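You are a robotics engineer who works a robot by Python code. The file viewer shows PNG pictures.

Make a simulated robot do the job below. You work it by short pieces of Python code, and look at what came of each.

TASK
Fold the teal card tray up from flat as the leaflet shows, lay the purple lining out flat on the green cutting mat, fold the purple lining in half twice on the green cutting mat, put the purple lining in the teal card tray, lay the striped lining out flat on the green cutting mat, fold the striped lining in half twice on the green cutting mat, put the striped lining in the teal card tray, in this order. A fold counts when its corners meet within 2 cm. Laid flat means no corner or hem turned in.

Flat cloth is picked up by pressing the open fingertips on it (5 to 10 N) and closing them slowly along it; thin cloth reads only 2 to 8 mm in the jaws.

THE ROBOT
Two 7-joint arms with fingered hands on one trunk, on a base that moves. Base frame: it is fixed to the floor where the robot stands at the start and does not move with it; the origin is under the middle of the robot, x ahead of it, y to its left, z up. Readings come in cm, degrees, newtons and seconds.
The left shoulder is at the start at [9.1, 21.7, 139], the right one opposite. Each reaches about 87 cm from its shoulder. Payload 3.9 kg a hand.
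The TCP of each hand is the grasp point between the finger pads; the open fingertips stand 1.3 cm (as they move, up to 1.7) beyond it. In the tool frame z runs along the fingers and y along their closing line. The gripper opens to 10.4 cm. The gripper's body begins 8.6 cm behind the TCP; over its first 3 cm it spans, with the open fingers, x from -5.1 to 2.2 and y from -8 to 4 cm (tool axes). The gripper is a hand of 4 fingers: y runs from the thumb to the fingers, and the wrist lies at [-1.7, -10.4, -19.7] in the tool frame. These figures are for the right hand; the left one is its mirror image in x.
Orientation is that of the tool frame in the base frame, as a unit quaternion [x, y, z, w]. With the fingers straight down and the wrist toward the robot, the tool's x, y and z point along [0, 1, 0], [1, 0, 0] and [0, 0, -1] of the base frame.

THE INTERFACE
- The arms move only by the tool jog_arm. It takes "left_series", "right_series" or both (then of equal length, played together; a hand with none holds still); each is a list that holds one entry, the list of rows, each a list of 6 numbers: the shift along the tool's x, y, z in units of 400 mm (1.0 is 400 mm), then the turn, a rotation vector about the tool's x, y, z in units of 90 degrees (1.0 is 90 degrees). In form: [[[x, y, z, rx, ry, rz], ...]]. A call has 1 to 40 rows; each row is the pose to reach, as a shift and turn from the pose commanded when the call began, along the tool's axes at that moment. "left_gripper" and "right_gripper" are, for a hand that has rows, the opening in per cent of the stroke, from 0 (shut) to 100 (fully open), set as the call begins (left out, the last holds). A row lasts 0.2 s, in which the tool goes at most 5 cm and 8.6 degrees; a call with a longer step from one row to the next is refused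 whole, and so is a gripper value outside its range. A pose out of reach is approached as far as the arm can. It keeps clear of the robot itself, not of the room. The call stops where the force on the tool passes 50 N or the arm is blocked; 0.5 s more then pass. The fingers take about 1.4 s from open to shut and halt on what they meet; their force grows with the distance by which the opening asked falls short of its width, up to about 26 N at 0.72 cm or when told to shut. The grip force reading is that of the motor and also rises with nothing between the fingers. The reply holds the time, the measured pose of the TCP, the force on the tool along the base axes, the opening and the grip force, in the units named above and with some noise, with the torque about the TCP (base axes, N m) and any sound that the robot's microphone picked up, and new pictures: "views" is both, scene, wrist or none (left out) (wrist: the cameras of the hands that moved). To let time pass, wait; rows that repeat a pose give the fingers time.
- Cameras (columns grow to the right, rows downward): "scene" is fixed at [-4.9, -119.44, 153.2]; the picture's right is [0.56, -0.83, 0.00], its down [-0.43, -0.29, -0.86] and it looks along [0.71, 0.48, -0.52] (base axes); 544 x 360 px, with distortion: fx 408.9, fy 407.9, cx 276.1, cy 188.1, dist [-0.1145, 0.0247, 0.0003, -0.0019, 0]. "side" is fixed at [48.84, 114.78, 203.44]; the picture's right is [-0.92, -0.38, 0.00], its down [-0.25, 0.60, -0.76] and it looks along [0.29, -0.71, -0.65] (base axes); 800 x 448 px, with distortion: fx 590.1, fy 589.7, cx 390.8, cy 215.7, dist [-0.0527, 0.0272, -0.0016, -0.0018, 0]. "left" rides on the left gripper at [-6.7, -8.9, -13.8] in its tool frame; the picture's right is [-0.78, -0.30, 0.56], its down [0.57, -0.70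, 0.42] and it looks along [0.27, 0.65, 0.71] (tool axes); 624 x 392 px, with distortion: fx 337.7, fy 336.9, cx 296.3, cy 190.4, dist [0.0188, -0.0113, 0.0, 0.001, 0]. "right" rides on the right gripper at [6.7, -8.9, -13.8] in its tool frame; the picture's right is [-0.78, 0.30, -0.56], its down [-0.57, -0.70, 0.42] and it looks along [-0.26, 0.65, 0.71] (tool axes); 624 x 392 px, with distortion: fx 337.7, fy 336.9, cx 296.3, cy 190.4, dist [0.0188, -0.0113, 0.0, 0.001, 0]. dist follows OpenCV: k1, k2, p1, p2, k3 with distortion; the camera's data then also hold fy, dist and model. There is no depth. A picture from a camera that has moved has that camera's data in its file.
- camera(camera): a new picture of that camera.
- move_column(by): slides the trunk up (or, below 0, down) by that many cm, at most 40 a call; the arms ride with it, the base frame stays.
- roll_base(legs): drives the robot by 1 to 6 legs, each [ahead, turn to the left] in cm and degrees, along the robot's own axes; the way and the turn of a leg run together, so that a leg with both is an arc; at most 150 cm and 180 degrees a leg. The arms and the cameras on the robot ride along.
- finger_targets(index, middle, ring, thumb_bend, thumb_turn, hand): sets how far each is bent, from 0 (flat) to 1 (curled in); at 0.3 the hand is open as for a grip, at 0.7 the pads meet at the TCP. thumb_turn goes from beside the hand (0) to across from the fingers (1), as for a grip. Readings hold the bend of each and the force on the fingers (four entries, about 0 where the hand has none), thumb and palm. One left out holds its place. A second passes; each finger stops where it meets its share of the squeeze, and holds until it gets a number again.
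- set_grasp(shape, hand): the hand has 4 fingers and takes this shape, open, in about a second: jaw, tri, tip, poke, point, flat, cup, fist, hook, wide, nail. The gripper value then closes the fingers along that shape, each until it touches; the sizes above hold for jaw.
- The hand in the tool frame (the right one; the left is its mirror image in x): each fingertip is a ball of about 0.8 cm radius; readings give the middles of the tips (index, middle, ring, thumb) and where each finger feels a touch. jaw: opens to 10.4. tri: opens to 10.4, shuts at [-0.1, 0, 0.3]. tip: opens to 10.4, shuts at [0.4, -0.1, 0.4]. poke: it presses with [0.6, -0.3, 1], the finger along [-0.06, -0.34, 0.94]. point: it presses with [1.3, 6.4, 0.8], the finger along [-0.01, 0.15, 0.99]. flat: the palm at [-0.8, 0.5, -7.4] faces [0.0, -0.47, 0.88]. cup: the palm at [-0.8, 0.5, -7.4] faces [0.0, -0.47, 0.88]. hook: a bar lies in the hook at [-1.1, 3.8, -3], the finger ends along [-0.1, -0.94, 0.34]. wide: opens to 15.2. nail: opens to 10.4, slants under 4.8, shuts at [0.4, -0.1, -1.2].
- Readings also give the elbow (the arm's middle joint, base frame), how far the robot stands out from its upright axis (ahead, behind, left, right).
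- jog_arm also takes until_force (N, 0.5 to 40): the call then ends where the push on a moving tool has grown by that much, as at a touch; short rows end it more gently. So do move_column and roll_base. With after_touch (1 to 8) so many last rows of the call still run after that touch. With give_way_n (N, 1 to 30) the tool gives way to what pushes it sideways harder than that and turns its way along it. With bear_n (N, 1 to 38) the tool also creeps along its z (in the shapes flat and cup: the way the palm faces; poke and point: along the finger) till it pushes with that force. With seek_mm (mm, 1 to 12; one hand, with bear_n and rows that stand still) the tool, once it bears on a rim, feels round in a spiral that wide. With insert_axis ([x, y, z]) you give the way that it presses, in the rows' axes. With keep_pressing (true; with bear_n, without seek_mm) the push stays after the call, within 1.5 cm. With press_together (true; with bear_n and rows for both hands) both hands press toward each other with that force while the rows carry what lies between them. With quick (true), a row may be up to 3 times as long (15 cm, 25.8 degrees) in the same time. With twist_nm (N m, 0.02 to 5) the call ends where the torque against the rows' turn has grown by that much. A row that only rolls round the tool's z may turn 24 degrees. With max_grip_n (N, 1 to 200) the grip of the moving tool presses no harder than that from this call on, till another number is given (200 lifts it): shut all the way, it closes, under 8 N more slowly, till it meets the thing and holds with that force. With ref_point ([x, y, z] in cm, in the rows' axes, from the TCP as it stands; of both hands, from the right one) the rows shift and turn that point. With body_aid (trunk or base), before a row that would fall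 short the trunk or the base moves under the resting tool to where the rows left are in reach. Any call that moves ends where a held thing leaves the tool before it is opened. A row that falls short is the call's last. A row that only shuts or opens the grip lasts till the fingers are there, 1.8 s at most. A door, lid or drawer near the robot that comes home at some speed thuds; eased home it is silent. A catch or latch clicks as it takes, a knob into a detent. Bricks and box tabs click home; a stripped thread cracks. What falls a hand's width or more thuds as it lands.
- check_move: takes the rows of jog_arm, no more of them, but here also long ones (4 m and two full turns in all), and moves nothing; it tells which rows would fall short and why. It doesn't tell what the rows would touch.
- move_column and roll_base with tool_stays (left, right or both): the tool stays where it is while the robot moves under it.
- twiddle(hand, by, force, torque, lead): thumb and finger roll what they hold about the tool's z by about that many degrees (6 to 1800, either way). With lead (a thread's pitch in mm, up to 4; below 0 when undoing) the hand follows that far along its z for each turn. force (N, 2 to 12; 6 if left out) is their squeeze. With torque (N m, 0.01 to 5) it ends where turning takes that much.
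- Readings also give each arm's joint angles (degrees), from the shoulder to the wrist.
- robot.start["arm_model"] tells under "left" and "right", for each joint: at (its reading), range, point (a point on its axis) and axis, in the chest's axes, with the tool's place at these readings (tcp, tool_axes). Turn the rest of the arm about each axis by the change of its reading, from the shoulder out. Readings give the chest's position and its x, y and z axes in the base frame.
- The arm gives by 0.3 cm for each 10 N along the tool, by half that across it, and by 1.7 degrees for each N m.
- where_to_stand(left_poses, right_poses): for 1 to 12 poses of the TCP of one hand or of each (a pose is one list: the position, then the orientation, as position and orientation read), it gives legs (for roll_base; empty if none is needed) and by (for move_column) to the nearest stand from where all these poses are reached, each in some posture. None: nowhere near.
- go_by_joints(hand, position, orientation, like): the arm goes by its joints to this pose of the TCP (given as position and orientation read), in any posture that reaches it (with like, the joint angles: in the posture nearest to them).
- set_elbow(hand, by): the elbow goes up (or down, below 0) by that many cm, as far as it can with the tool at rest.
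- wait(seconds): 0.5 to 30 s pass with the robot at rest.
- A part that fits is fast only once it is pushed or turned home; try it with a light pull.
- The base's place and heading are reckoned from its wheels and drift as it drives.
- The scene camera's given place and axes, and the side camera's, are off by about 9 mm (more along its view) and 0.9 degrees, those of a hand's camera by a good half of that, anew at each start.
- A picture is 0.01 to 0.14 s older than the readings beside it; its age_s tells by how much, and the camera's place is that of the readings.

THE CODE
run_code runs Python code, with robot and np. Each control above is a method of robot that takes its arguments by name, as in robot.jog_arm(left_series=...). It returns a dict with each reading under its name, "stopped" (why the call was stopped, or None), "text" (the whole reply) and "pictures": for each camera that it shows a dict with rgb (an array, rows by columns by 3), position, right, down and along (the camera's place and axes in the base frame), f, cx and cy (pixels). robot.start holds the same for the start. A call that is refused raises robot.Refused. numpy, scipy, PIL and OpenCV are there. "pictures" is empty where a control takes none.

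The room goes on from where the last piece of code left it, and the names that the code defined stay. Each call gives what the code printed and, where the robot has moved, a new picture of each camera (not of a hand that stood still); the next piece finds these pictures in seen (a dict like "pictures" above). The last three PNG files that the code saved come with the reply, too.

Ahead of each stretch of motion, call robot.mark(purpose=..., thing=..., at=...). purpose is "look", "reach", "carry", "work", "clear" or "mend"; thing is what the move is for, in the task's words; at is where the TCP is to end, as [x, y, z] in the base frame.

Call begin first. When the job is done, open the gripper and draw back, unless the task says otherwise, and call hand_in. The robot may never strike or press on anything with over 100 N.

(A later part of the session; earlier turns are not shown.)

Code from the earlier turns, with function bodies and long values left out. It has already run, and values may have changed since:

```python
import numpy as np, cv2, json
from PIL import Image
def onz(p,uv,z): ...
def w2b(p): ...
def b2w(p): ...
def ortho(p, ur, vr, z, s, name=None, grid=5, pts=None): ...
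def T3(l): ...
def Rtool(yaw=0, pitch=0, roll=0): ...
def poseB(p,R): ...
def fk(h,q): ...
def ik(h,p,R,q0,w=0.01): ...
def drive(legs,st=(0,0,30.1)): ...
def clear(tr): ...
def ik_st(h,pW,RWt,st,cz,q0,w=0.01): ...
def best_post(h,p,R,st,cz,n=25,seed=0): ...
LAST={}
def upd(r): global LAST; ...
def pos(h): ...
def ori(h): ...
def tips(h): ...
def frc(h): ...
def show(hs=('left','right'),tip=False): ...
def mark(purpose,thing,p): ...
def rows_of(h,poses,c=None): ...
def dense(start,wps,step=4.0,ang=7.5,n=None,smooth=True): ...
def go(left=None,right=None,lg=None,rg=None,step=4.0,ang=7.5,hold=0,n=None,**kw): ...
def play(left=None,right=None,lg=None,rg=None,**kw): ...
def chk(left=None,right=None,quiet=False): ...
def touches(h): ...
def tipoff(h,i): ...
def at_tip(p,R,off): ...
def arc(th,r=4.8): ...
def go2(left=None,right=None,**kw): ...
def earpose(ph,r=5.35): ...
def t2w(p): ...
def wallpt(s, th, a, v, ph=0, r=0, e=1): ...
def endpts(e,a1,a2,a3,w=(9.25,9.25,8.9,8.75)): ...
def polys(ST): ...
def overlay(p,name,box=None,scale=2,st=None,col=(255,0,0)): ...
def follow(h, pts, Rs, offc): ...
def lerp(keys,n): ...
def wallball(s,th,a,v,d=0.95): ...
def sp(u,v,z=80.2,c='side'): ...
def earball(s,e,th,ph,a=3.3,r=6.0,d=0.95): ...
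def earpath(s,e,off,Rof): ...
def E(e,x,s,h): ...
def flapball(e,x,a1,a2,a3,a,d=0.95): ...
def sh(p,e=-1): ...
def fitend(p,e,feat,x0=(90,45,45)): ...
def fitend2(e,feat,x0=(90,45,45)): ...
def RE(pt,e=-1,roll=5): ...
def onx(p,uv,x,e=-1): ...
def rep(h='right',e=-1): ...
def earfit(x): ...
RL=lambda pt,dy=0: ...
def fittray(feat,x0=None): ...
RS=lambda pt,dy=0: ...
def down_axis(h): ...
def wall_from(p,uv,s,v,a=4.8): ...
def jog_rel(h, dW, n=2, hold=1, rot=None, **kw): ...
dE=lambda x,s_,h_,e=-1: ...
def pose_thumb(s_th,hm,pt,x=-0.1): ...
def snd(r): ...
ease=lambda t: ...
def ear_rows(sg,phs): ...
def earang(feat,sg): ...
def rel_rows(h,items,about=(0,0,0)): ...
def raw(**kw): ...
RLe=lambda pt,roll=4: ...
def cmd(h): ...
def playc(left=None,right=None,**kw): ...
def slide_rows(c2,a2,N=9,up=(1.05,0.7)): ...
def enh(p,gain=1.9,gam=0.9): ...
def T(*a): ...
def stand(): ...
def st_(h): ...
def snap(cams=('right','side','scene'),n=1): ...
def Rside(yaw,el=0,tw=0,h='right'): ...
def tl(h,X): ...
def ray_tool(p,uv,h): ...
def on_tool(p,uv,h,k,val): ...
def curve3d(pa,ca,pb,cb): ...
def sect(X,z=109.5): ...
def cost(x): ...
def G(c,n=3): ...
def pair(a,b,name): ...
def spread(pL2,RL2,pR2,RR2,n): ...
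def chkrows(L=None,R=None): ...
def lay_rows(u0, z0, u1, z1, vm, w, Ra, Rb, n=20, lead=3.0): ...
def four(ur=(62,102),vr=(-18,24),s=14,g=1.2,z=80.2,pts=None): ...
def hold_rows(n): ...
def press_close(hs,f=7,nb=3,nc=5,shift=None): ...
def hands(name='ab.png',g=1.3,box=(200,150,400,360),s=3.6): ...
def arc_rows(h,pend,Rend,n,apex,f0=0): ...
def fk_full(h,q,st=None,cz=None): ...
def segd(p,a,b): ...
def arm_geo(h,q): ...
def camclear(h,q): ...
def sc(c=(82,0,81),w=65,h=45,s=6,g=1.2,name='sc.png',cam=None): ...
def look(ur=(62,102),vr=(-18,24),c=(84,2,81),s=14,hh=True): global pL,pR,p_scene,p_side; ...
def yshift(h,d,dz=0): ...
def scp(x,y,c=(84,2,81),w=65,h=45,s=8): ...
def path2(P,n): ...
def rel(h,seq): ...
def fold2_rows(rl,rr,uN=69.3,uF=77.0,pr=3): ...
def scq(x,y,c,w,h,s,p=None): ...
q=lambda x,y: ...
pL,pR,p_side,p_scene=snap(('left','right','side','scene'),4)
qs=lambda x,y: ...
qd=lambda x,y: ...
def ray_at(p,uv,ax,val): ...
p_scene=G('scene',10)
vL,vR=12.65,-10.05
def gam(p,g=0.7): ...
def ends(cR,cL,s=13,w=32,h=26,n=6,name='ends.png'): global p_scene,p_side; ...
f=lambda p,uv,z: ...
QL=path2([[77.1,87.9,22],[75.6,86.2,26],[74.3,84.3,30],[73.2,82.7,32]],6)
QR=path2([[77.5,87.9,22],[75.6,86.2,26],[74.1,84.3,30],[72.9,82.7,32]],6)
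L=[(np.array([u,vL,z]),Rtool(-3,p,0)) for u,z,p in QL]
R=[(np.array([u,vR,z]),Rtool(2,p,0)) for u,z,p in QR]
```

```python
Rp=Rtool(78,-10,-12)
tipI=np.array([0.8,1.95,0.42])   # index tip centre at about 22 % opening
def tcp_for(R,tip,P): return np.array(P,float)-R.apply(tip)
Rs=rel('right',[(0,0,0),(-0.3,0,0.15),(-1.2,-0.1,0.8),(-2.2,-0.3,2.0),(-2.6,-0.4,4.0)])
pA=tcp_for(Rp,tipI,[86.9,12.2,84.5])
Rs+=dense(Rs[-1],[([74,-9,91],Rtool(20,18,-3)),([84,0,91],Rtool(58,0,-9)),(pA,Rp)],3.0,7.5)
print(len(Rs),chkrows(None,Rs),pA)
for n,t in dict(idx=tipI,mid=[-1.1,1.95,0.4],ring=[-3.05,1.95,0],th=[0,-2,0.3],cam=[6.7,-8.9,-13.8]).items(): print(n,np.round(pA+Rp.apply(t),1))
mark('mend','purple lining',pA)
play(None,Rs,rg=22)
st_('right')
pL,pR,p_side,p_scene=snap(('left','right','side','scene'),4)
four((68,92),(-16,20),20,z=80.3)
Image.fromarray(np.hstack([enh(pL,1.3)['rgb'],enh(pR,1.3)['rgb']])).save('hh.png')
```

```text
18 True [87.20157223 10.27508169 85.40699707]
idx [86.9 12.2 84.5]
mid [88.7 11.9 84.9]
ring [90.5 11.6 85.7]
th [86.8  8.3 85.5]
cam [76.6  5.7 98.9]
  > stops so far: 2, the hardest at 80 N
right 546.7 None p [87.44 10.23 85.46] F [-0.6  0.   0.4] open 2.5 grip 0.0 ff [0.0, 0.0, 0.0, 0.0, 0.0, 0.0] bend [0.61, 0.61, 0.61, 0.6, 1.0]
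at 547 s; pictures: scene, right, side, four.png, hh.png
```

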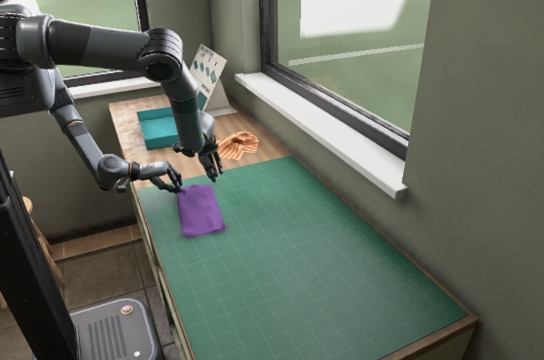

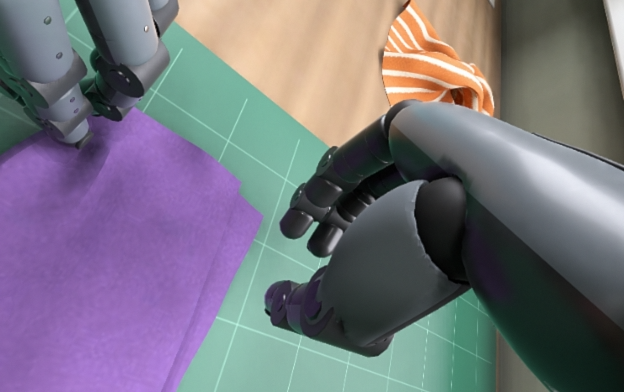

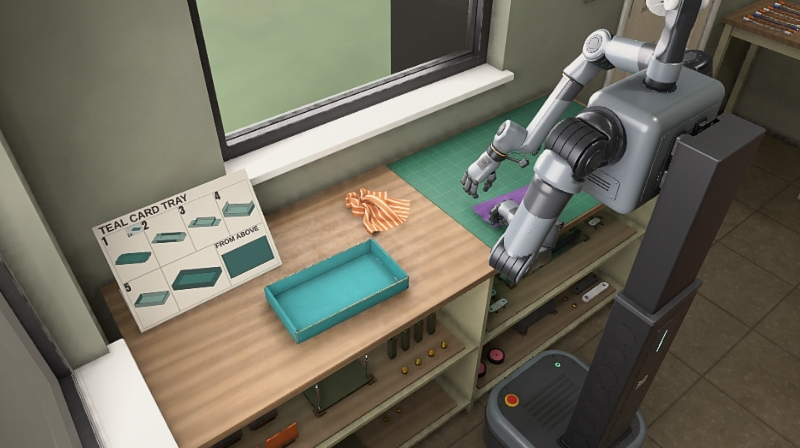

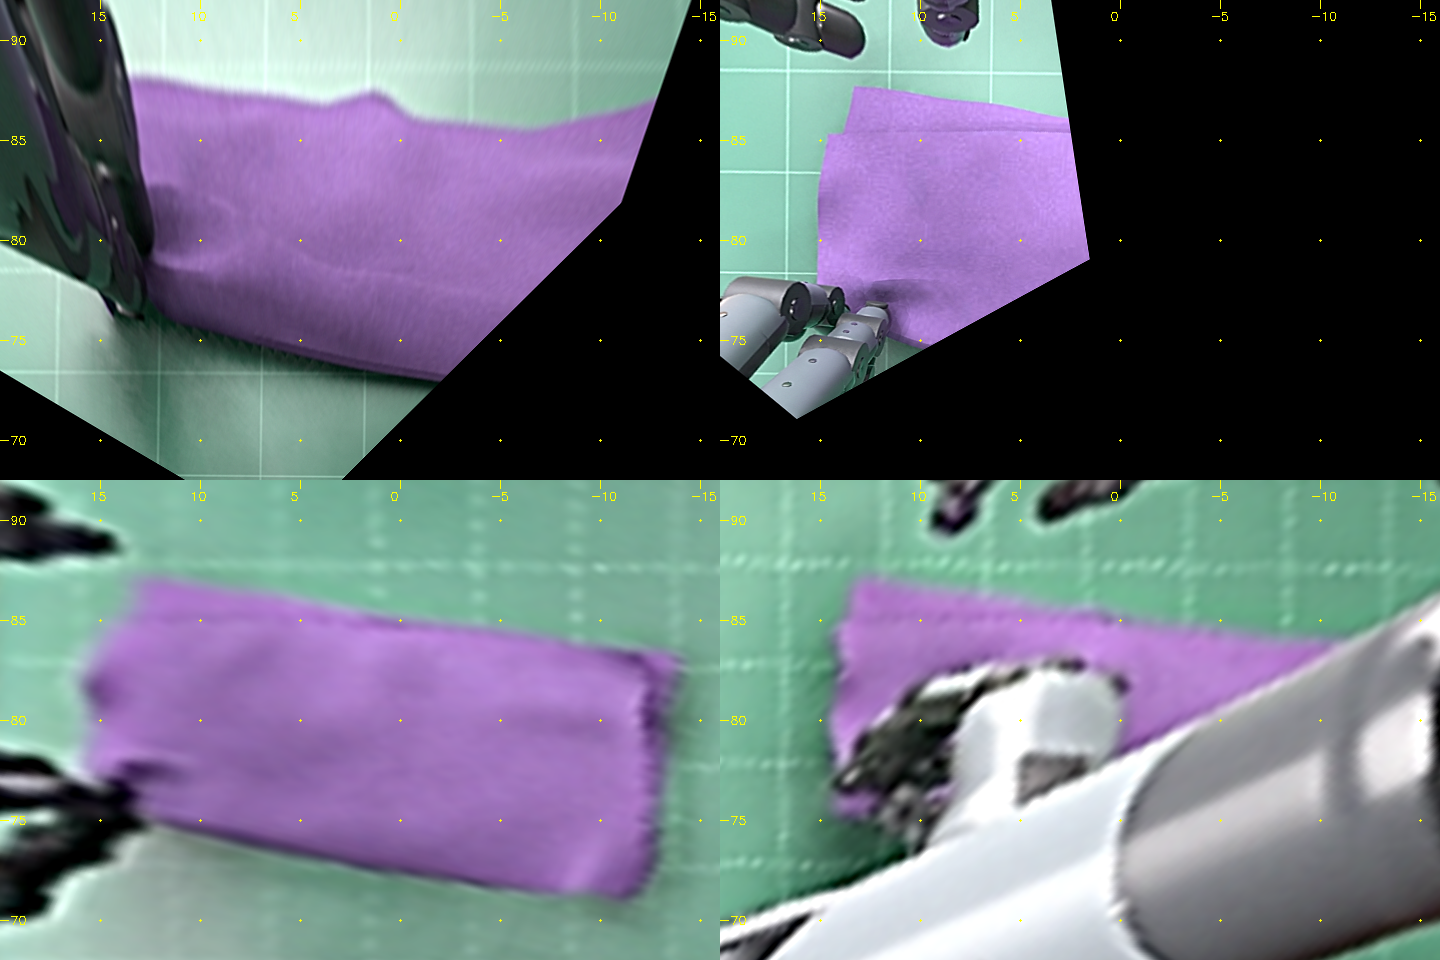

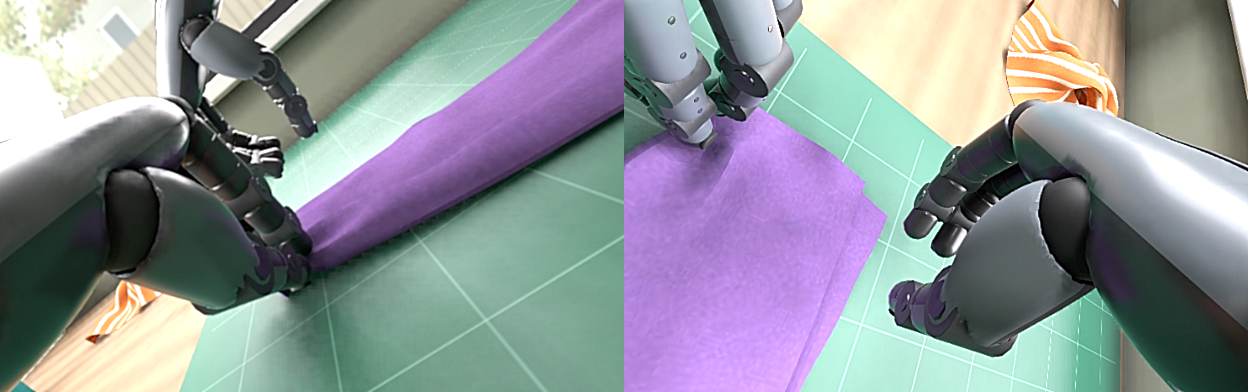

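```python
tI=np.array(LAST['right_fingertips'][0]);print(tI)
p0=tcp_for(Rp,tI,[87.0,12.1,81.5]);p1=tcp_for(Rp,tI,[87.0,12.1,80.7])
go(right=[(p0,Rp)],step=1.5)
go(right=[(p1,Rp)],step=0.2,until_force=2.0)
st_('right');print(np.round(tips('right'),2))
mark('mend','purple lining',pos('right')+[-2.1,0.8,0])
jog_rel('right',[-2.1,0.8,0],n=6,hold=0)
st_('right');print(np.round(tips('right'),2))
pL,pR,p_side,p_scene=snap(('left','right','side','scene'),4)
four((68,92),(-16,20),20,z=80.3)
Image.fromarray(np.hstack([enh(pL,1.3)['rgb'],enh(pR,1.3)['rgb']])).save('hh.png')
```

```text
[0.86 2.08 0.41]
  > stops so far: 2, the hardest at 80 N
  > stops so far: 2, the hardest at 80 N
  > stopped in row 4 (right hand): the force on the tool changed by as much as was asked; the commanded pose now lies on the row's line, as far along as the tool got
right 549.0 stopped in row 4 (right hand): the force on the tool changed by as much as was asked; the commanded pose now lies on the row's line, as far along as the tool got p [87.23 10.11 82.26] F [ 0.1 -0.8  1.7] open 2.35 grip 0.1 ff [0.4, 0.0, 0.0, 0.1, 0.0, 0.0] bend [0.61, 0.61, 0.61, 0.6, 1.0]
[[86.89 11.99 81.41]
 [88.82 11.8  81.71]
 [90.65 11.51 82.52]
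 [86.86  8.12 82.35]]
  > stops so far: 2, the hardest at 80 N
right 550.8 None p [85.27 10.83 82.2 ] F [ 0.  -0.2  0.6] open 2.45 grip 0.0 ff [0.0, 0.1, 0.0, 0.1, 0.0, 0.0] bend [0.61, 0.61, 0.61, 0.6, 1.0]
[[84.93 12.72 81.35]
 [86.85 12.52 81.65]
 [88.68 12.23 82.46]
 [84.89  8.84 82.29]]
at 551 s; pictures: scene, right, side, four.png, hh.png
```

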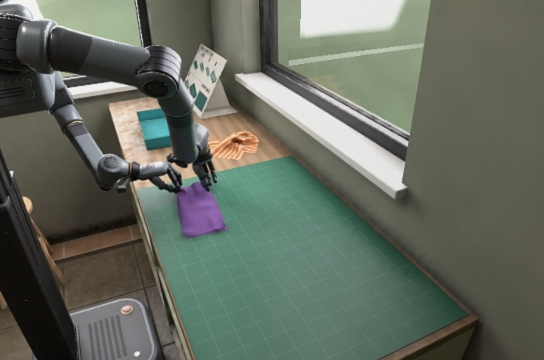

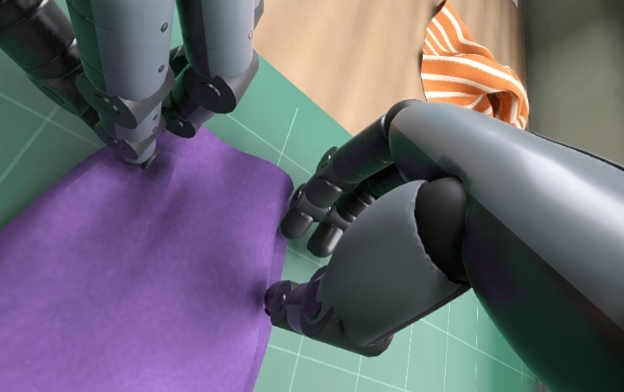

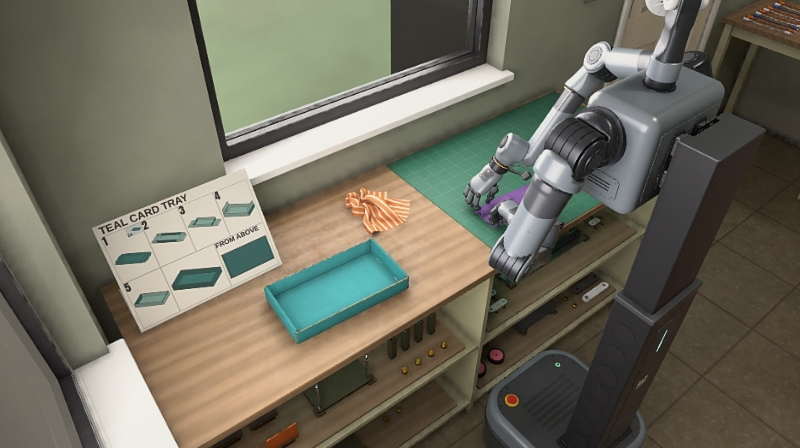

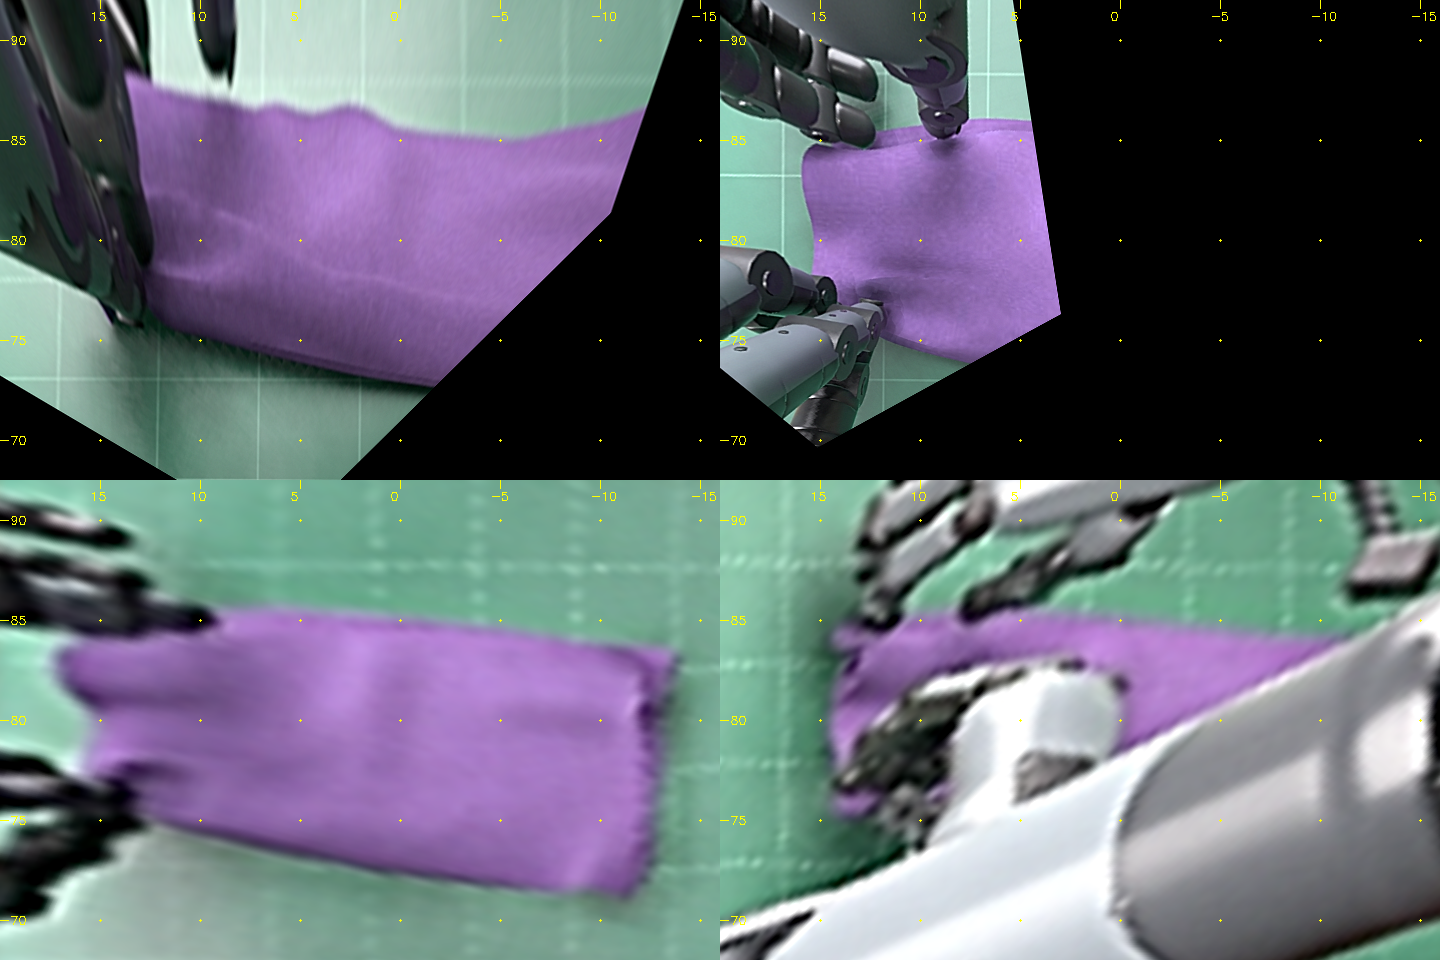

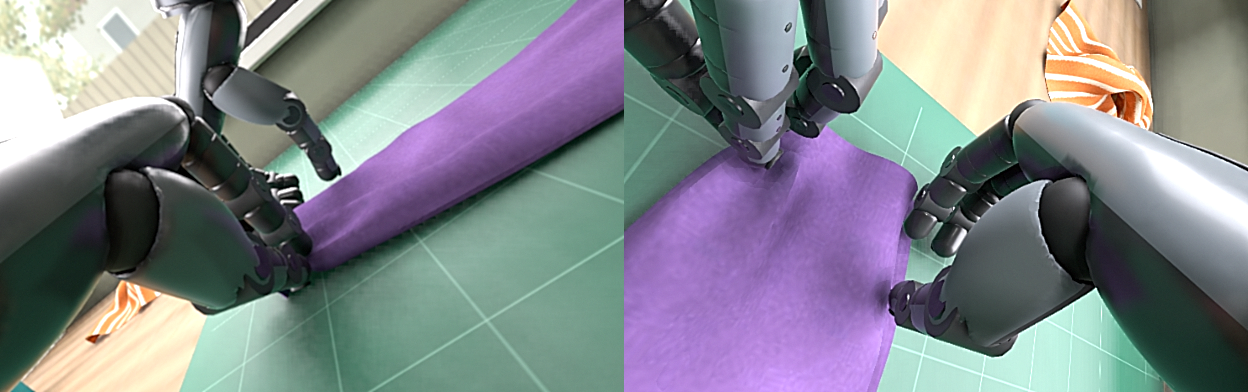

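```python
mark('clear','purple lining',[71,14,88])
go(left=[(cmd('left')[0]+[-1.0,0.1,-0.1],Rtool(-6,33,0))],n=2)
Ls=rel('left',[(0,0,0),(-0.3,0,0.15),(-1.2,0.1,0.8),(-2.2,0.3,2.0),(-2.6,0.4,4.0)])
Ls+=dense(Ls[-1],[([72,16,91],Rtool(-25,18,0)),([78,16,93],Rtool(-60,4,0))],3,7.5)
pr_,Rr=cmd('right')
Rs=[(pr_,Rr)]*4+[(pr_+[0.2,0,0.6],Rr),(pr_+[0.6,-0.3,2.5],Rr)]
Rs+=dense(Rs[-1],[([85,2,90],Rtool(80,-4,-14)),([78,-8,92],Rtool(82,3,-16))],3,7.5,len(Ls)-len(Rs))
print(len(Ls),len(Rs))
play(Ls,Rs,lg=22)
pL,pR,p_side,p_scene=snap(('left','right','side','scene'),4)
four((66,92),(-18,20),19,z=80.4)
ends((80,-6,82),(80,11,82))
Image.fromarray(np.hstack([enh(pL,1.3)['rgb'],enh(pR,1.3)['rgb']])).save('hh.png')
```

```text
> stops so far: 2, the hardest at 80 N
14 14
  > stops so far: 2, the hardest at 80 N
at 556 s; pictures: scene, right, left, side, four.png, ends.png, hh.png
```

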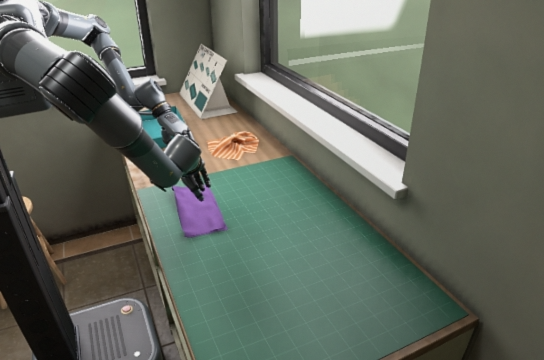

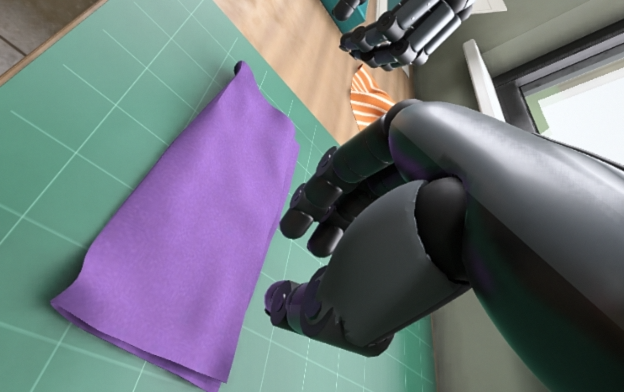

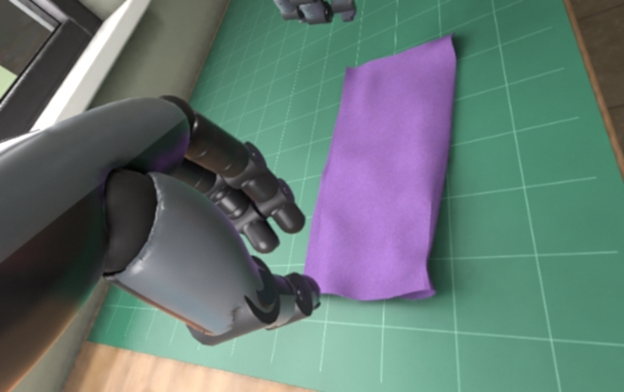

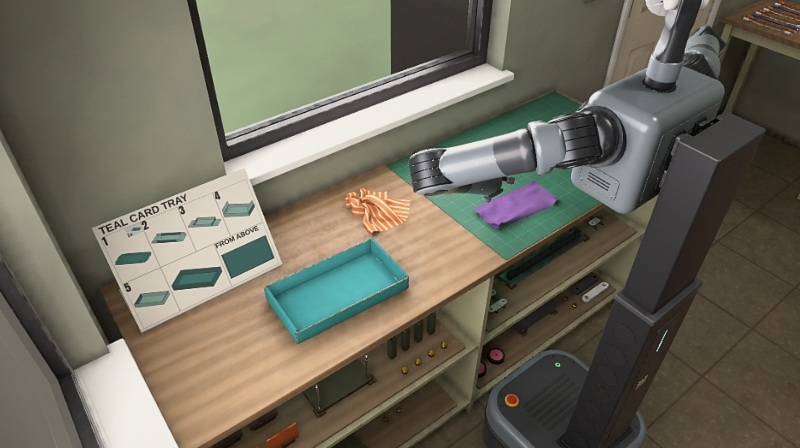

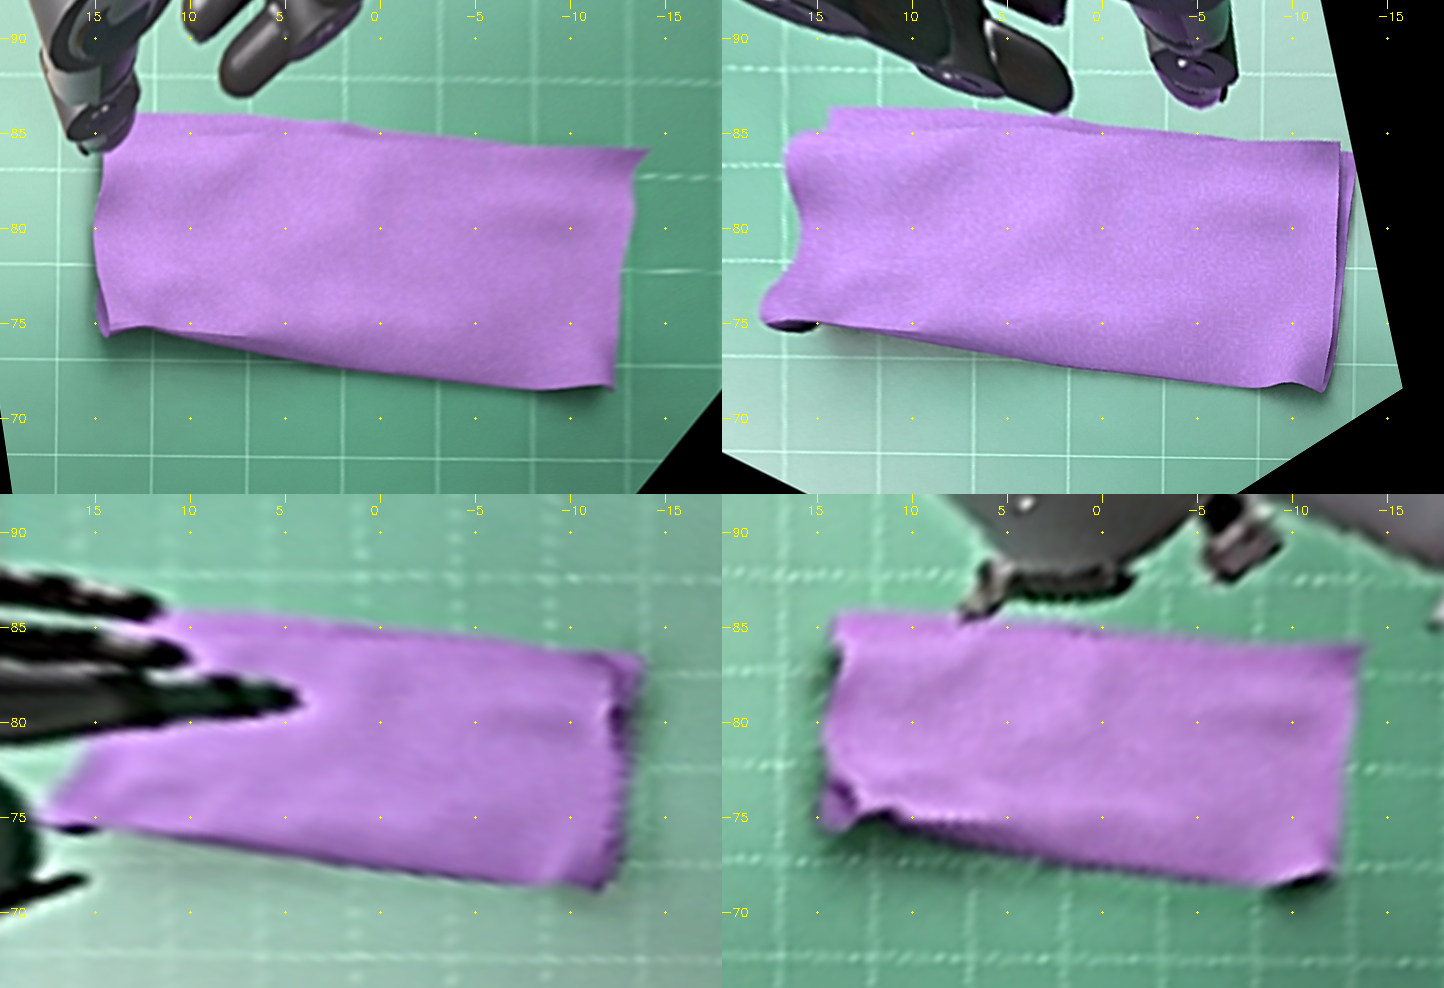

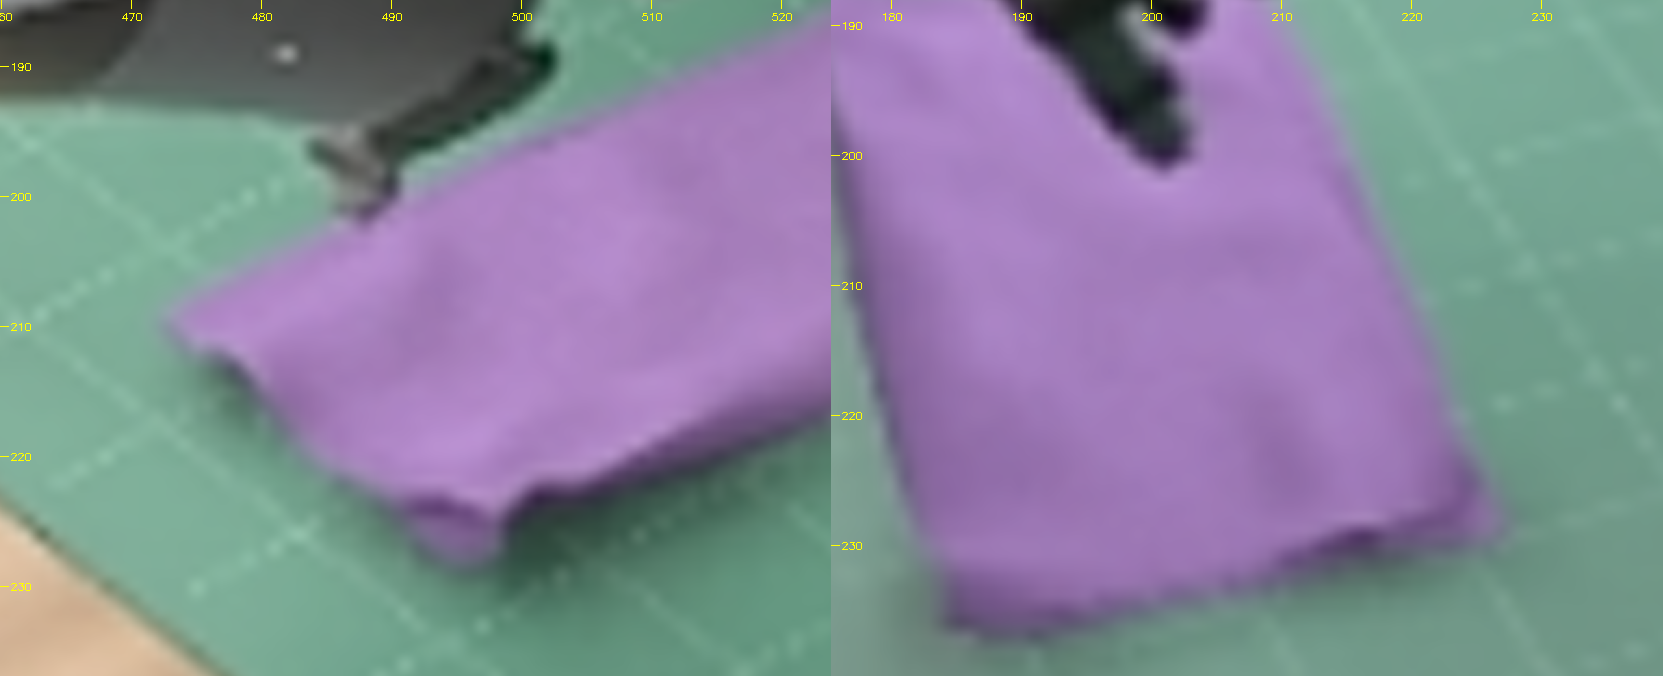

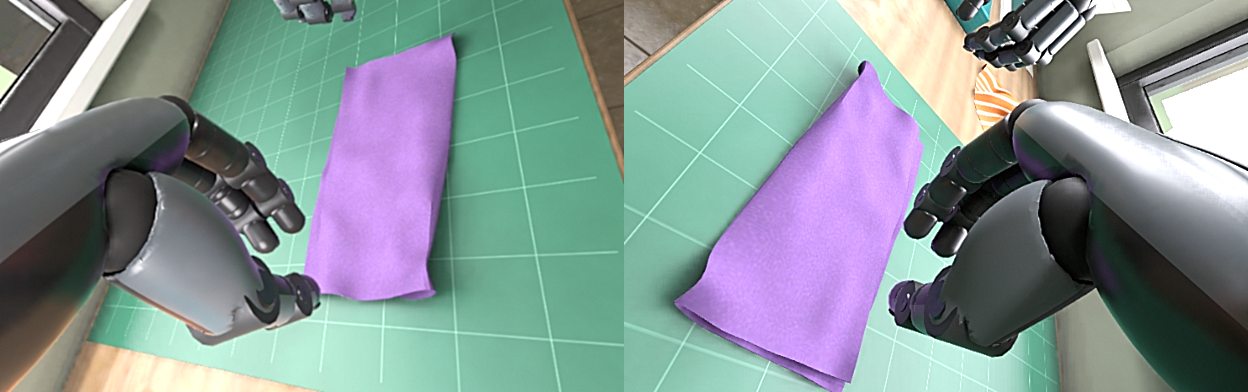

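```python
yw=-4
RLf=Rtool(-90+yw,1,0);RRf=Rtool(90+yw,3.5,-16)
PF=np.array([82.8,0.25]);PN=np.array([75.0,0.75])
L=dense(cmd('left'),[([83,6,89.5],Rtool(-85,2,0)),([*PF,85],RLf),([*PF,82.4],RLf)],2.5,7.5,10)
R=dense(cmd('right'),[([75,-3,89],Rtool(85,3.5,-16)),([PN[0],PN[1],85.2],RRf),([*PN,82.6],RRf)],2.5,7.5,10)
print(len(L),len(R),chkrows(L,R))
mark('reach','purple lining',[*PF,81.8])
play(L,R,lg=55,rg=55)
st_('left');st_('right')
mark('work','purple lining',[*PF,81.8])
press_close(['left','right'],7,4,6)
pL,pR,p_side,p_scene=snap(('left','right','side','scene'),3)
four((66,92),(-18,20),19,z=80.4)
ends((79,-5,82),(79,8,82))
```

```text
10 10 True
  > stops so far: 2, the hardest at 80 N
left 559.1 None p [82.7   0.44 82.59] F [-0.4 -0.3 -0.4] open 5.56 grip 0.1 ff [0.0, 0.0, 0.0, 0.1, 0.0, 0.0] bend [0.48, 0.48, 0.48, 0.49, 1.0]
right 559.1 None p [74.92  0.7  82.65] F [ 0.4  0.8 -0.5] open 5.48 grip 0.3 ff [0.0, 0.0, 0.0, 0.0, 0.1, 0.0] bend [0.48, 0.48, 0.48, 0.51, 1.0]
  > stops so far: 2, the hardest at 80 N
left 560.4 None p [82.72  0.4  81.71] F [-0.8 -0.5  6.5] open 5.57 grip 0.0 ff [0.1, 0.0, 0.0, 0.0, 0.1, 0.1] bend [0.48, 0.48, 0.48, 0.49, 1.0]
right 560.4 None p [75.22  0.76 82.01] F [-0.8 -0.2  0. ] open 5.48 grip 0.1 ff [0.1, 0.0, 0.0, 0.1, 0.1, 0.0] bend [0.48, 0.48, 0.48, 0.51, 1.0]
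  > stops so far: 2, the hardest at 80 N
left 562.7 None p [82.9   0.38 81.85] F [-0.3  2.1  7.8] open 0.49 grip 0.1 ff [0.0, 0.1, 0.0, 0.0, 0.0, 0.0] bend [0.7, 0.7, 0.71, 0.66, 1.0]
right 562.7 None p [75.36  1.1  81.88] F [-0.1  2.5  5. ] open 0.21 grip 0.1 ff [4.9, 0.1, 0.0, 0.1, 0.0, 0.0] bend [0.67, 0.7, 0.71, 0.66, 1.0]
at 564 s; pictures: scene, right, left, side, four.png, ends.png
```

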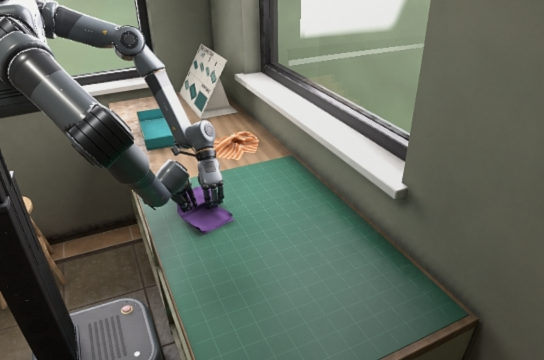

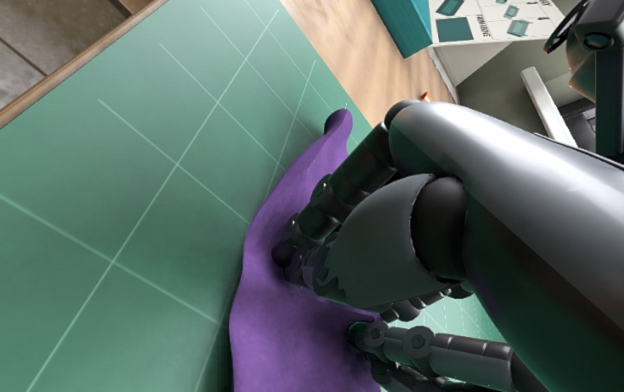

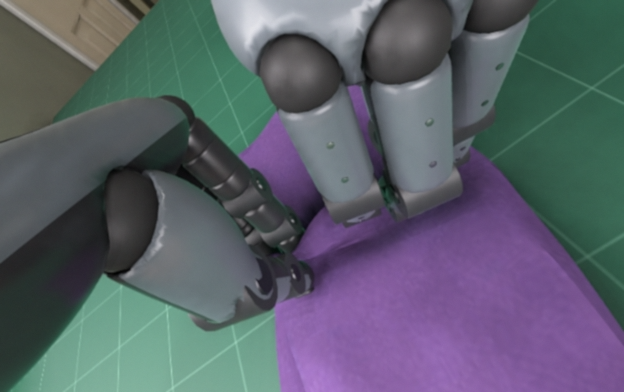

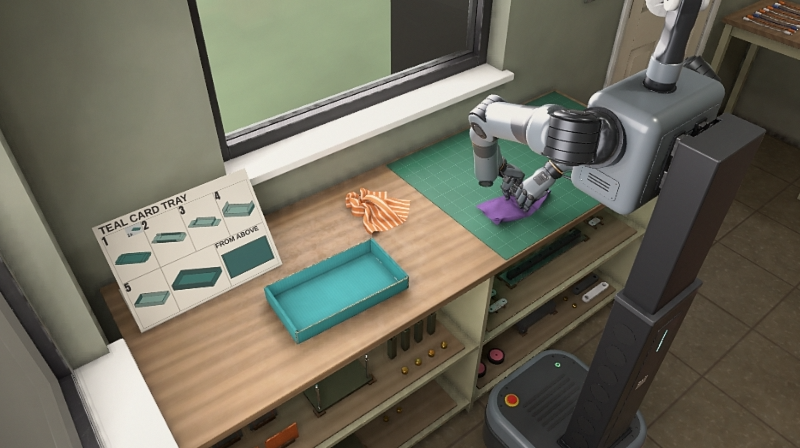

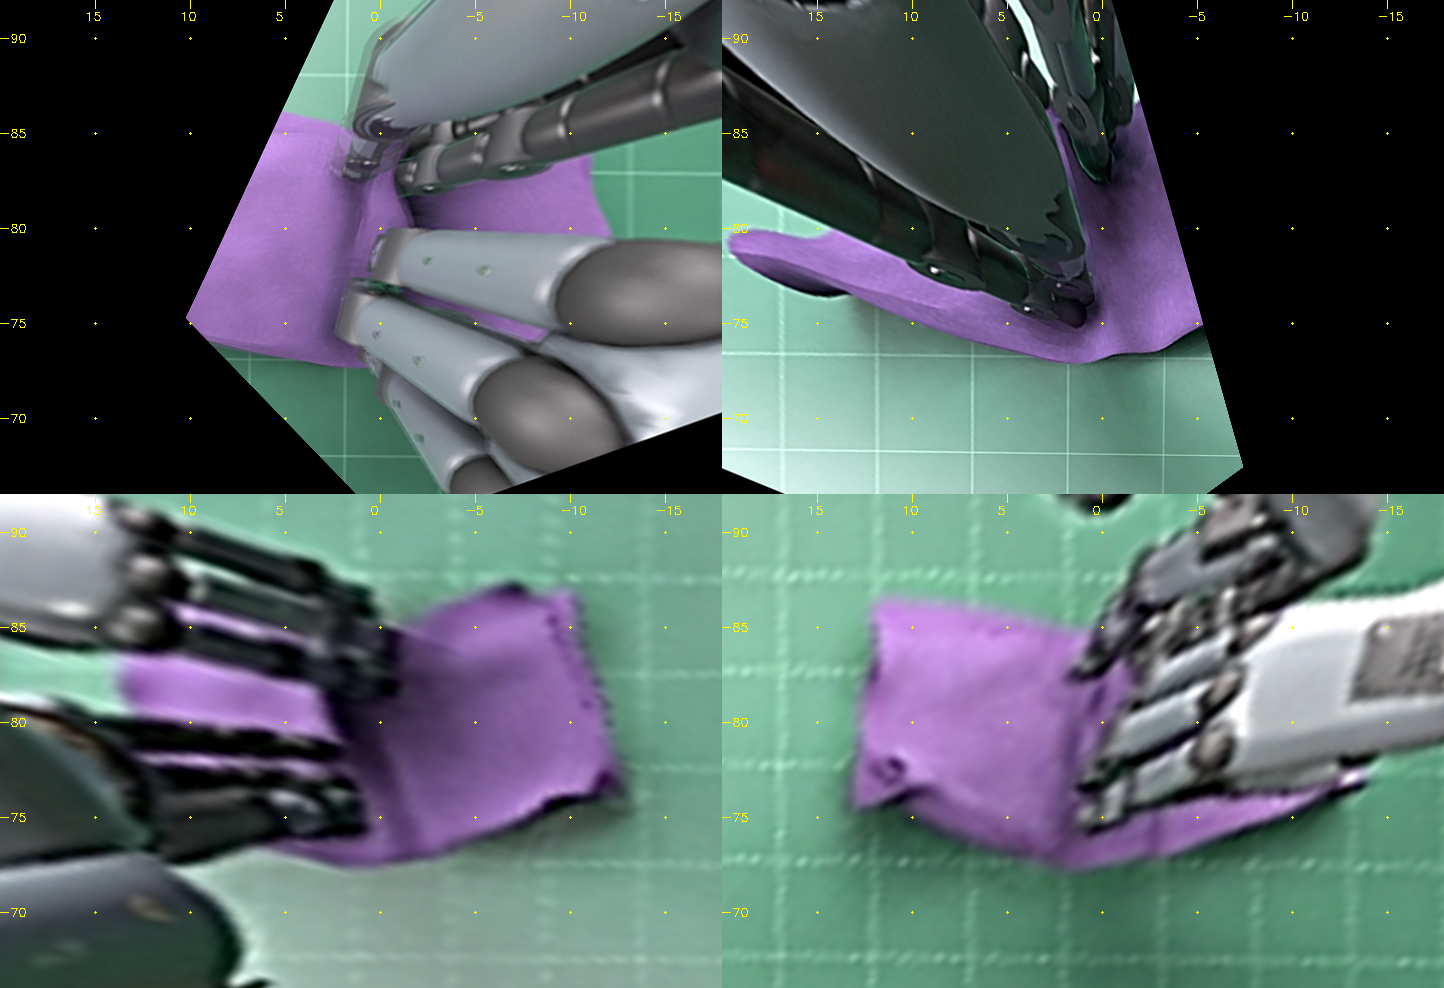

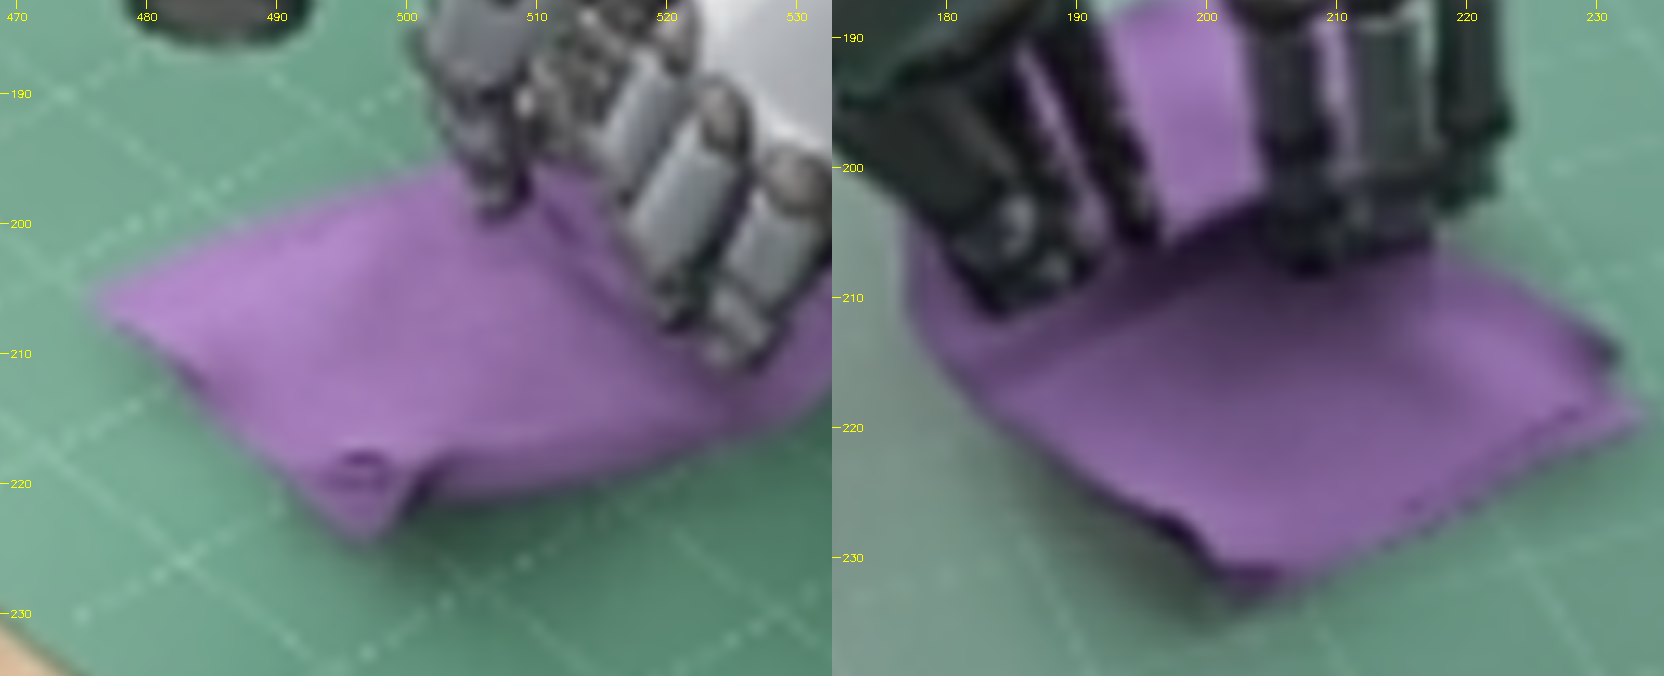

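```python
mark('mend','purple lining',[75.2,-0.3,81.8])
p,R_=cmd('right')
RRf=Rtool(90,3.5,-15)
Rs=[(p+[0,0,0.9],R_),(np.array([75.0,0.3,83.4]),RRf),(np.array([74.9,-0.2,83.3]),RRf),(np.array([74.9,-0.3,82.9]),RRf),(np.array([75.0,-0.3,82.4]),RRf),(np.array([75.1,-0.3,82.1]),RRf)]
play(None,Rs[:1])
play(None,Rs[1:],rg=52)
st_('right')
raw(right_series=hold_rows(5),bear_n=7)
st_('right');st_('left');print(np.round(tips('right'),2))
pL,pR,p_side,p_scene=snap(('left','right','side','scene'),3)
four((66,92),(-18,20),19,z=80.4)
Image.fromarray(np.hstack([enh(pL,1.3)['rgb'],enh(pR,1.3)['rgb']])).save('hh.png')
```

```text
> stops so far: 2, the hardest at 80 N
  > stops so far: 2, the hardest at 80 N
right 567.2 None p [75.17 -0.17 82.12] F [ 0.1 -0.6  0.1] open 5.33 grip 0.0 ff [0.1, 0.0, 0.0, 0.1, 0.0, 0.0] bend [0.49, 0.49, 0.49, 0.5, 1.0]
  > stops so far: 2, the hardest at 80 N
right 568.5 None p [75.25 -0.22 81.82] F [-2.4 -0.5  6.3] open 5.38 grip 0.1 ff [0.1, 0.0, 0.1, 0.0, 4.9, 0.0] bend [0.49, 0.49, 0.49, 0.5, 1.0]
left 568.5 None p [82.76  0.3  81.84] F [-0.1  0.2  5.7] open 0.0 grip 26.0 ff [0.0, 0.0, 0.0, 0.0, 0.1, 0.1] bend [0.7, 0.71, 0.72, 0.67, 1.0]
[[74.39  3.26 81.38]
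 [76.43  3.32 81.91]
 [78.41  3.15 82.84]
 [75.27 -3.76 81.31]]
at 569 s; pictures: scene, right, side, four.png, hh.png
```

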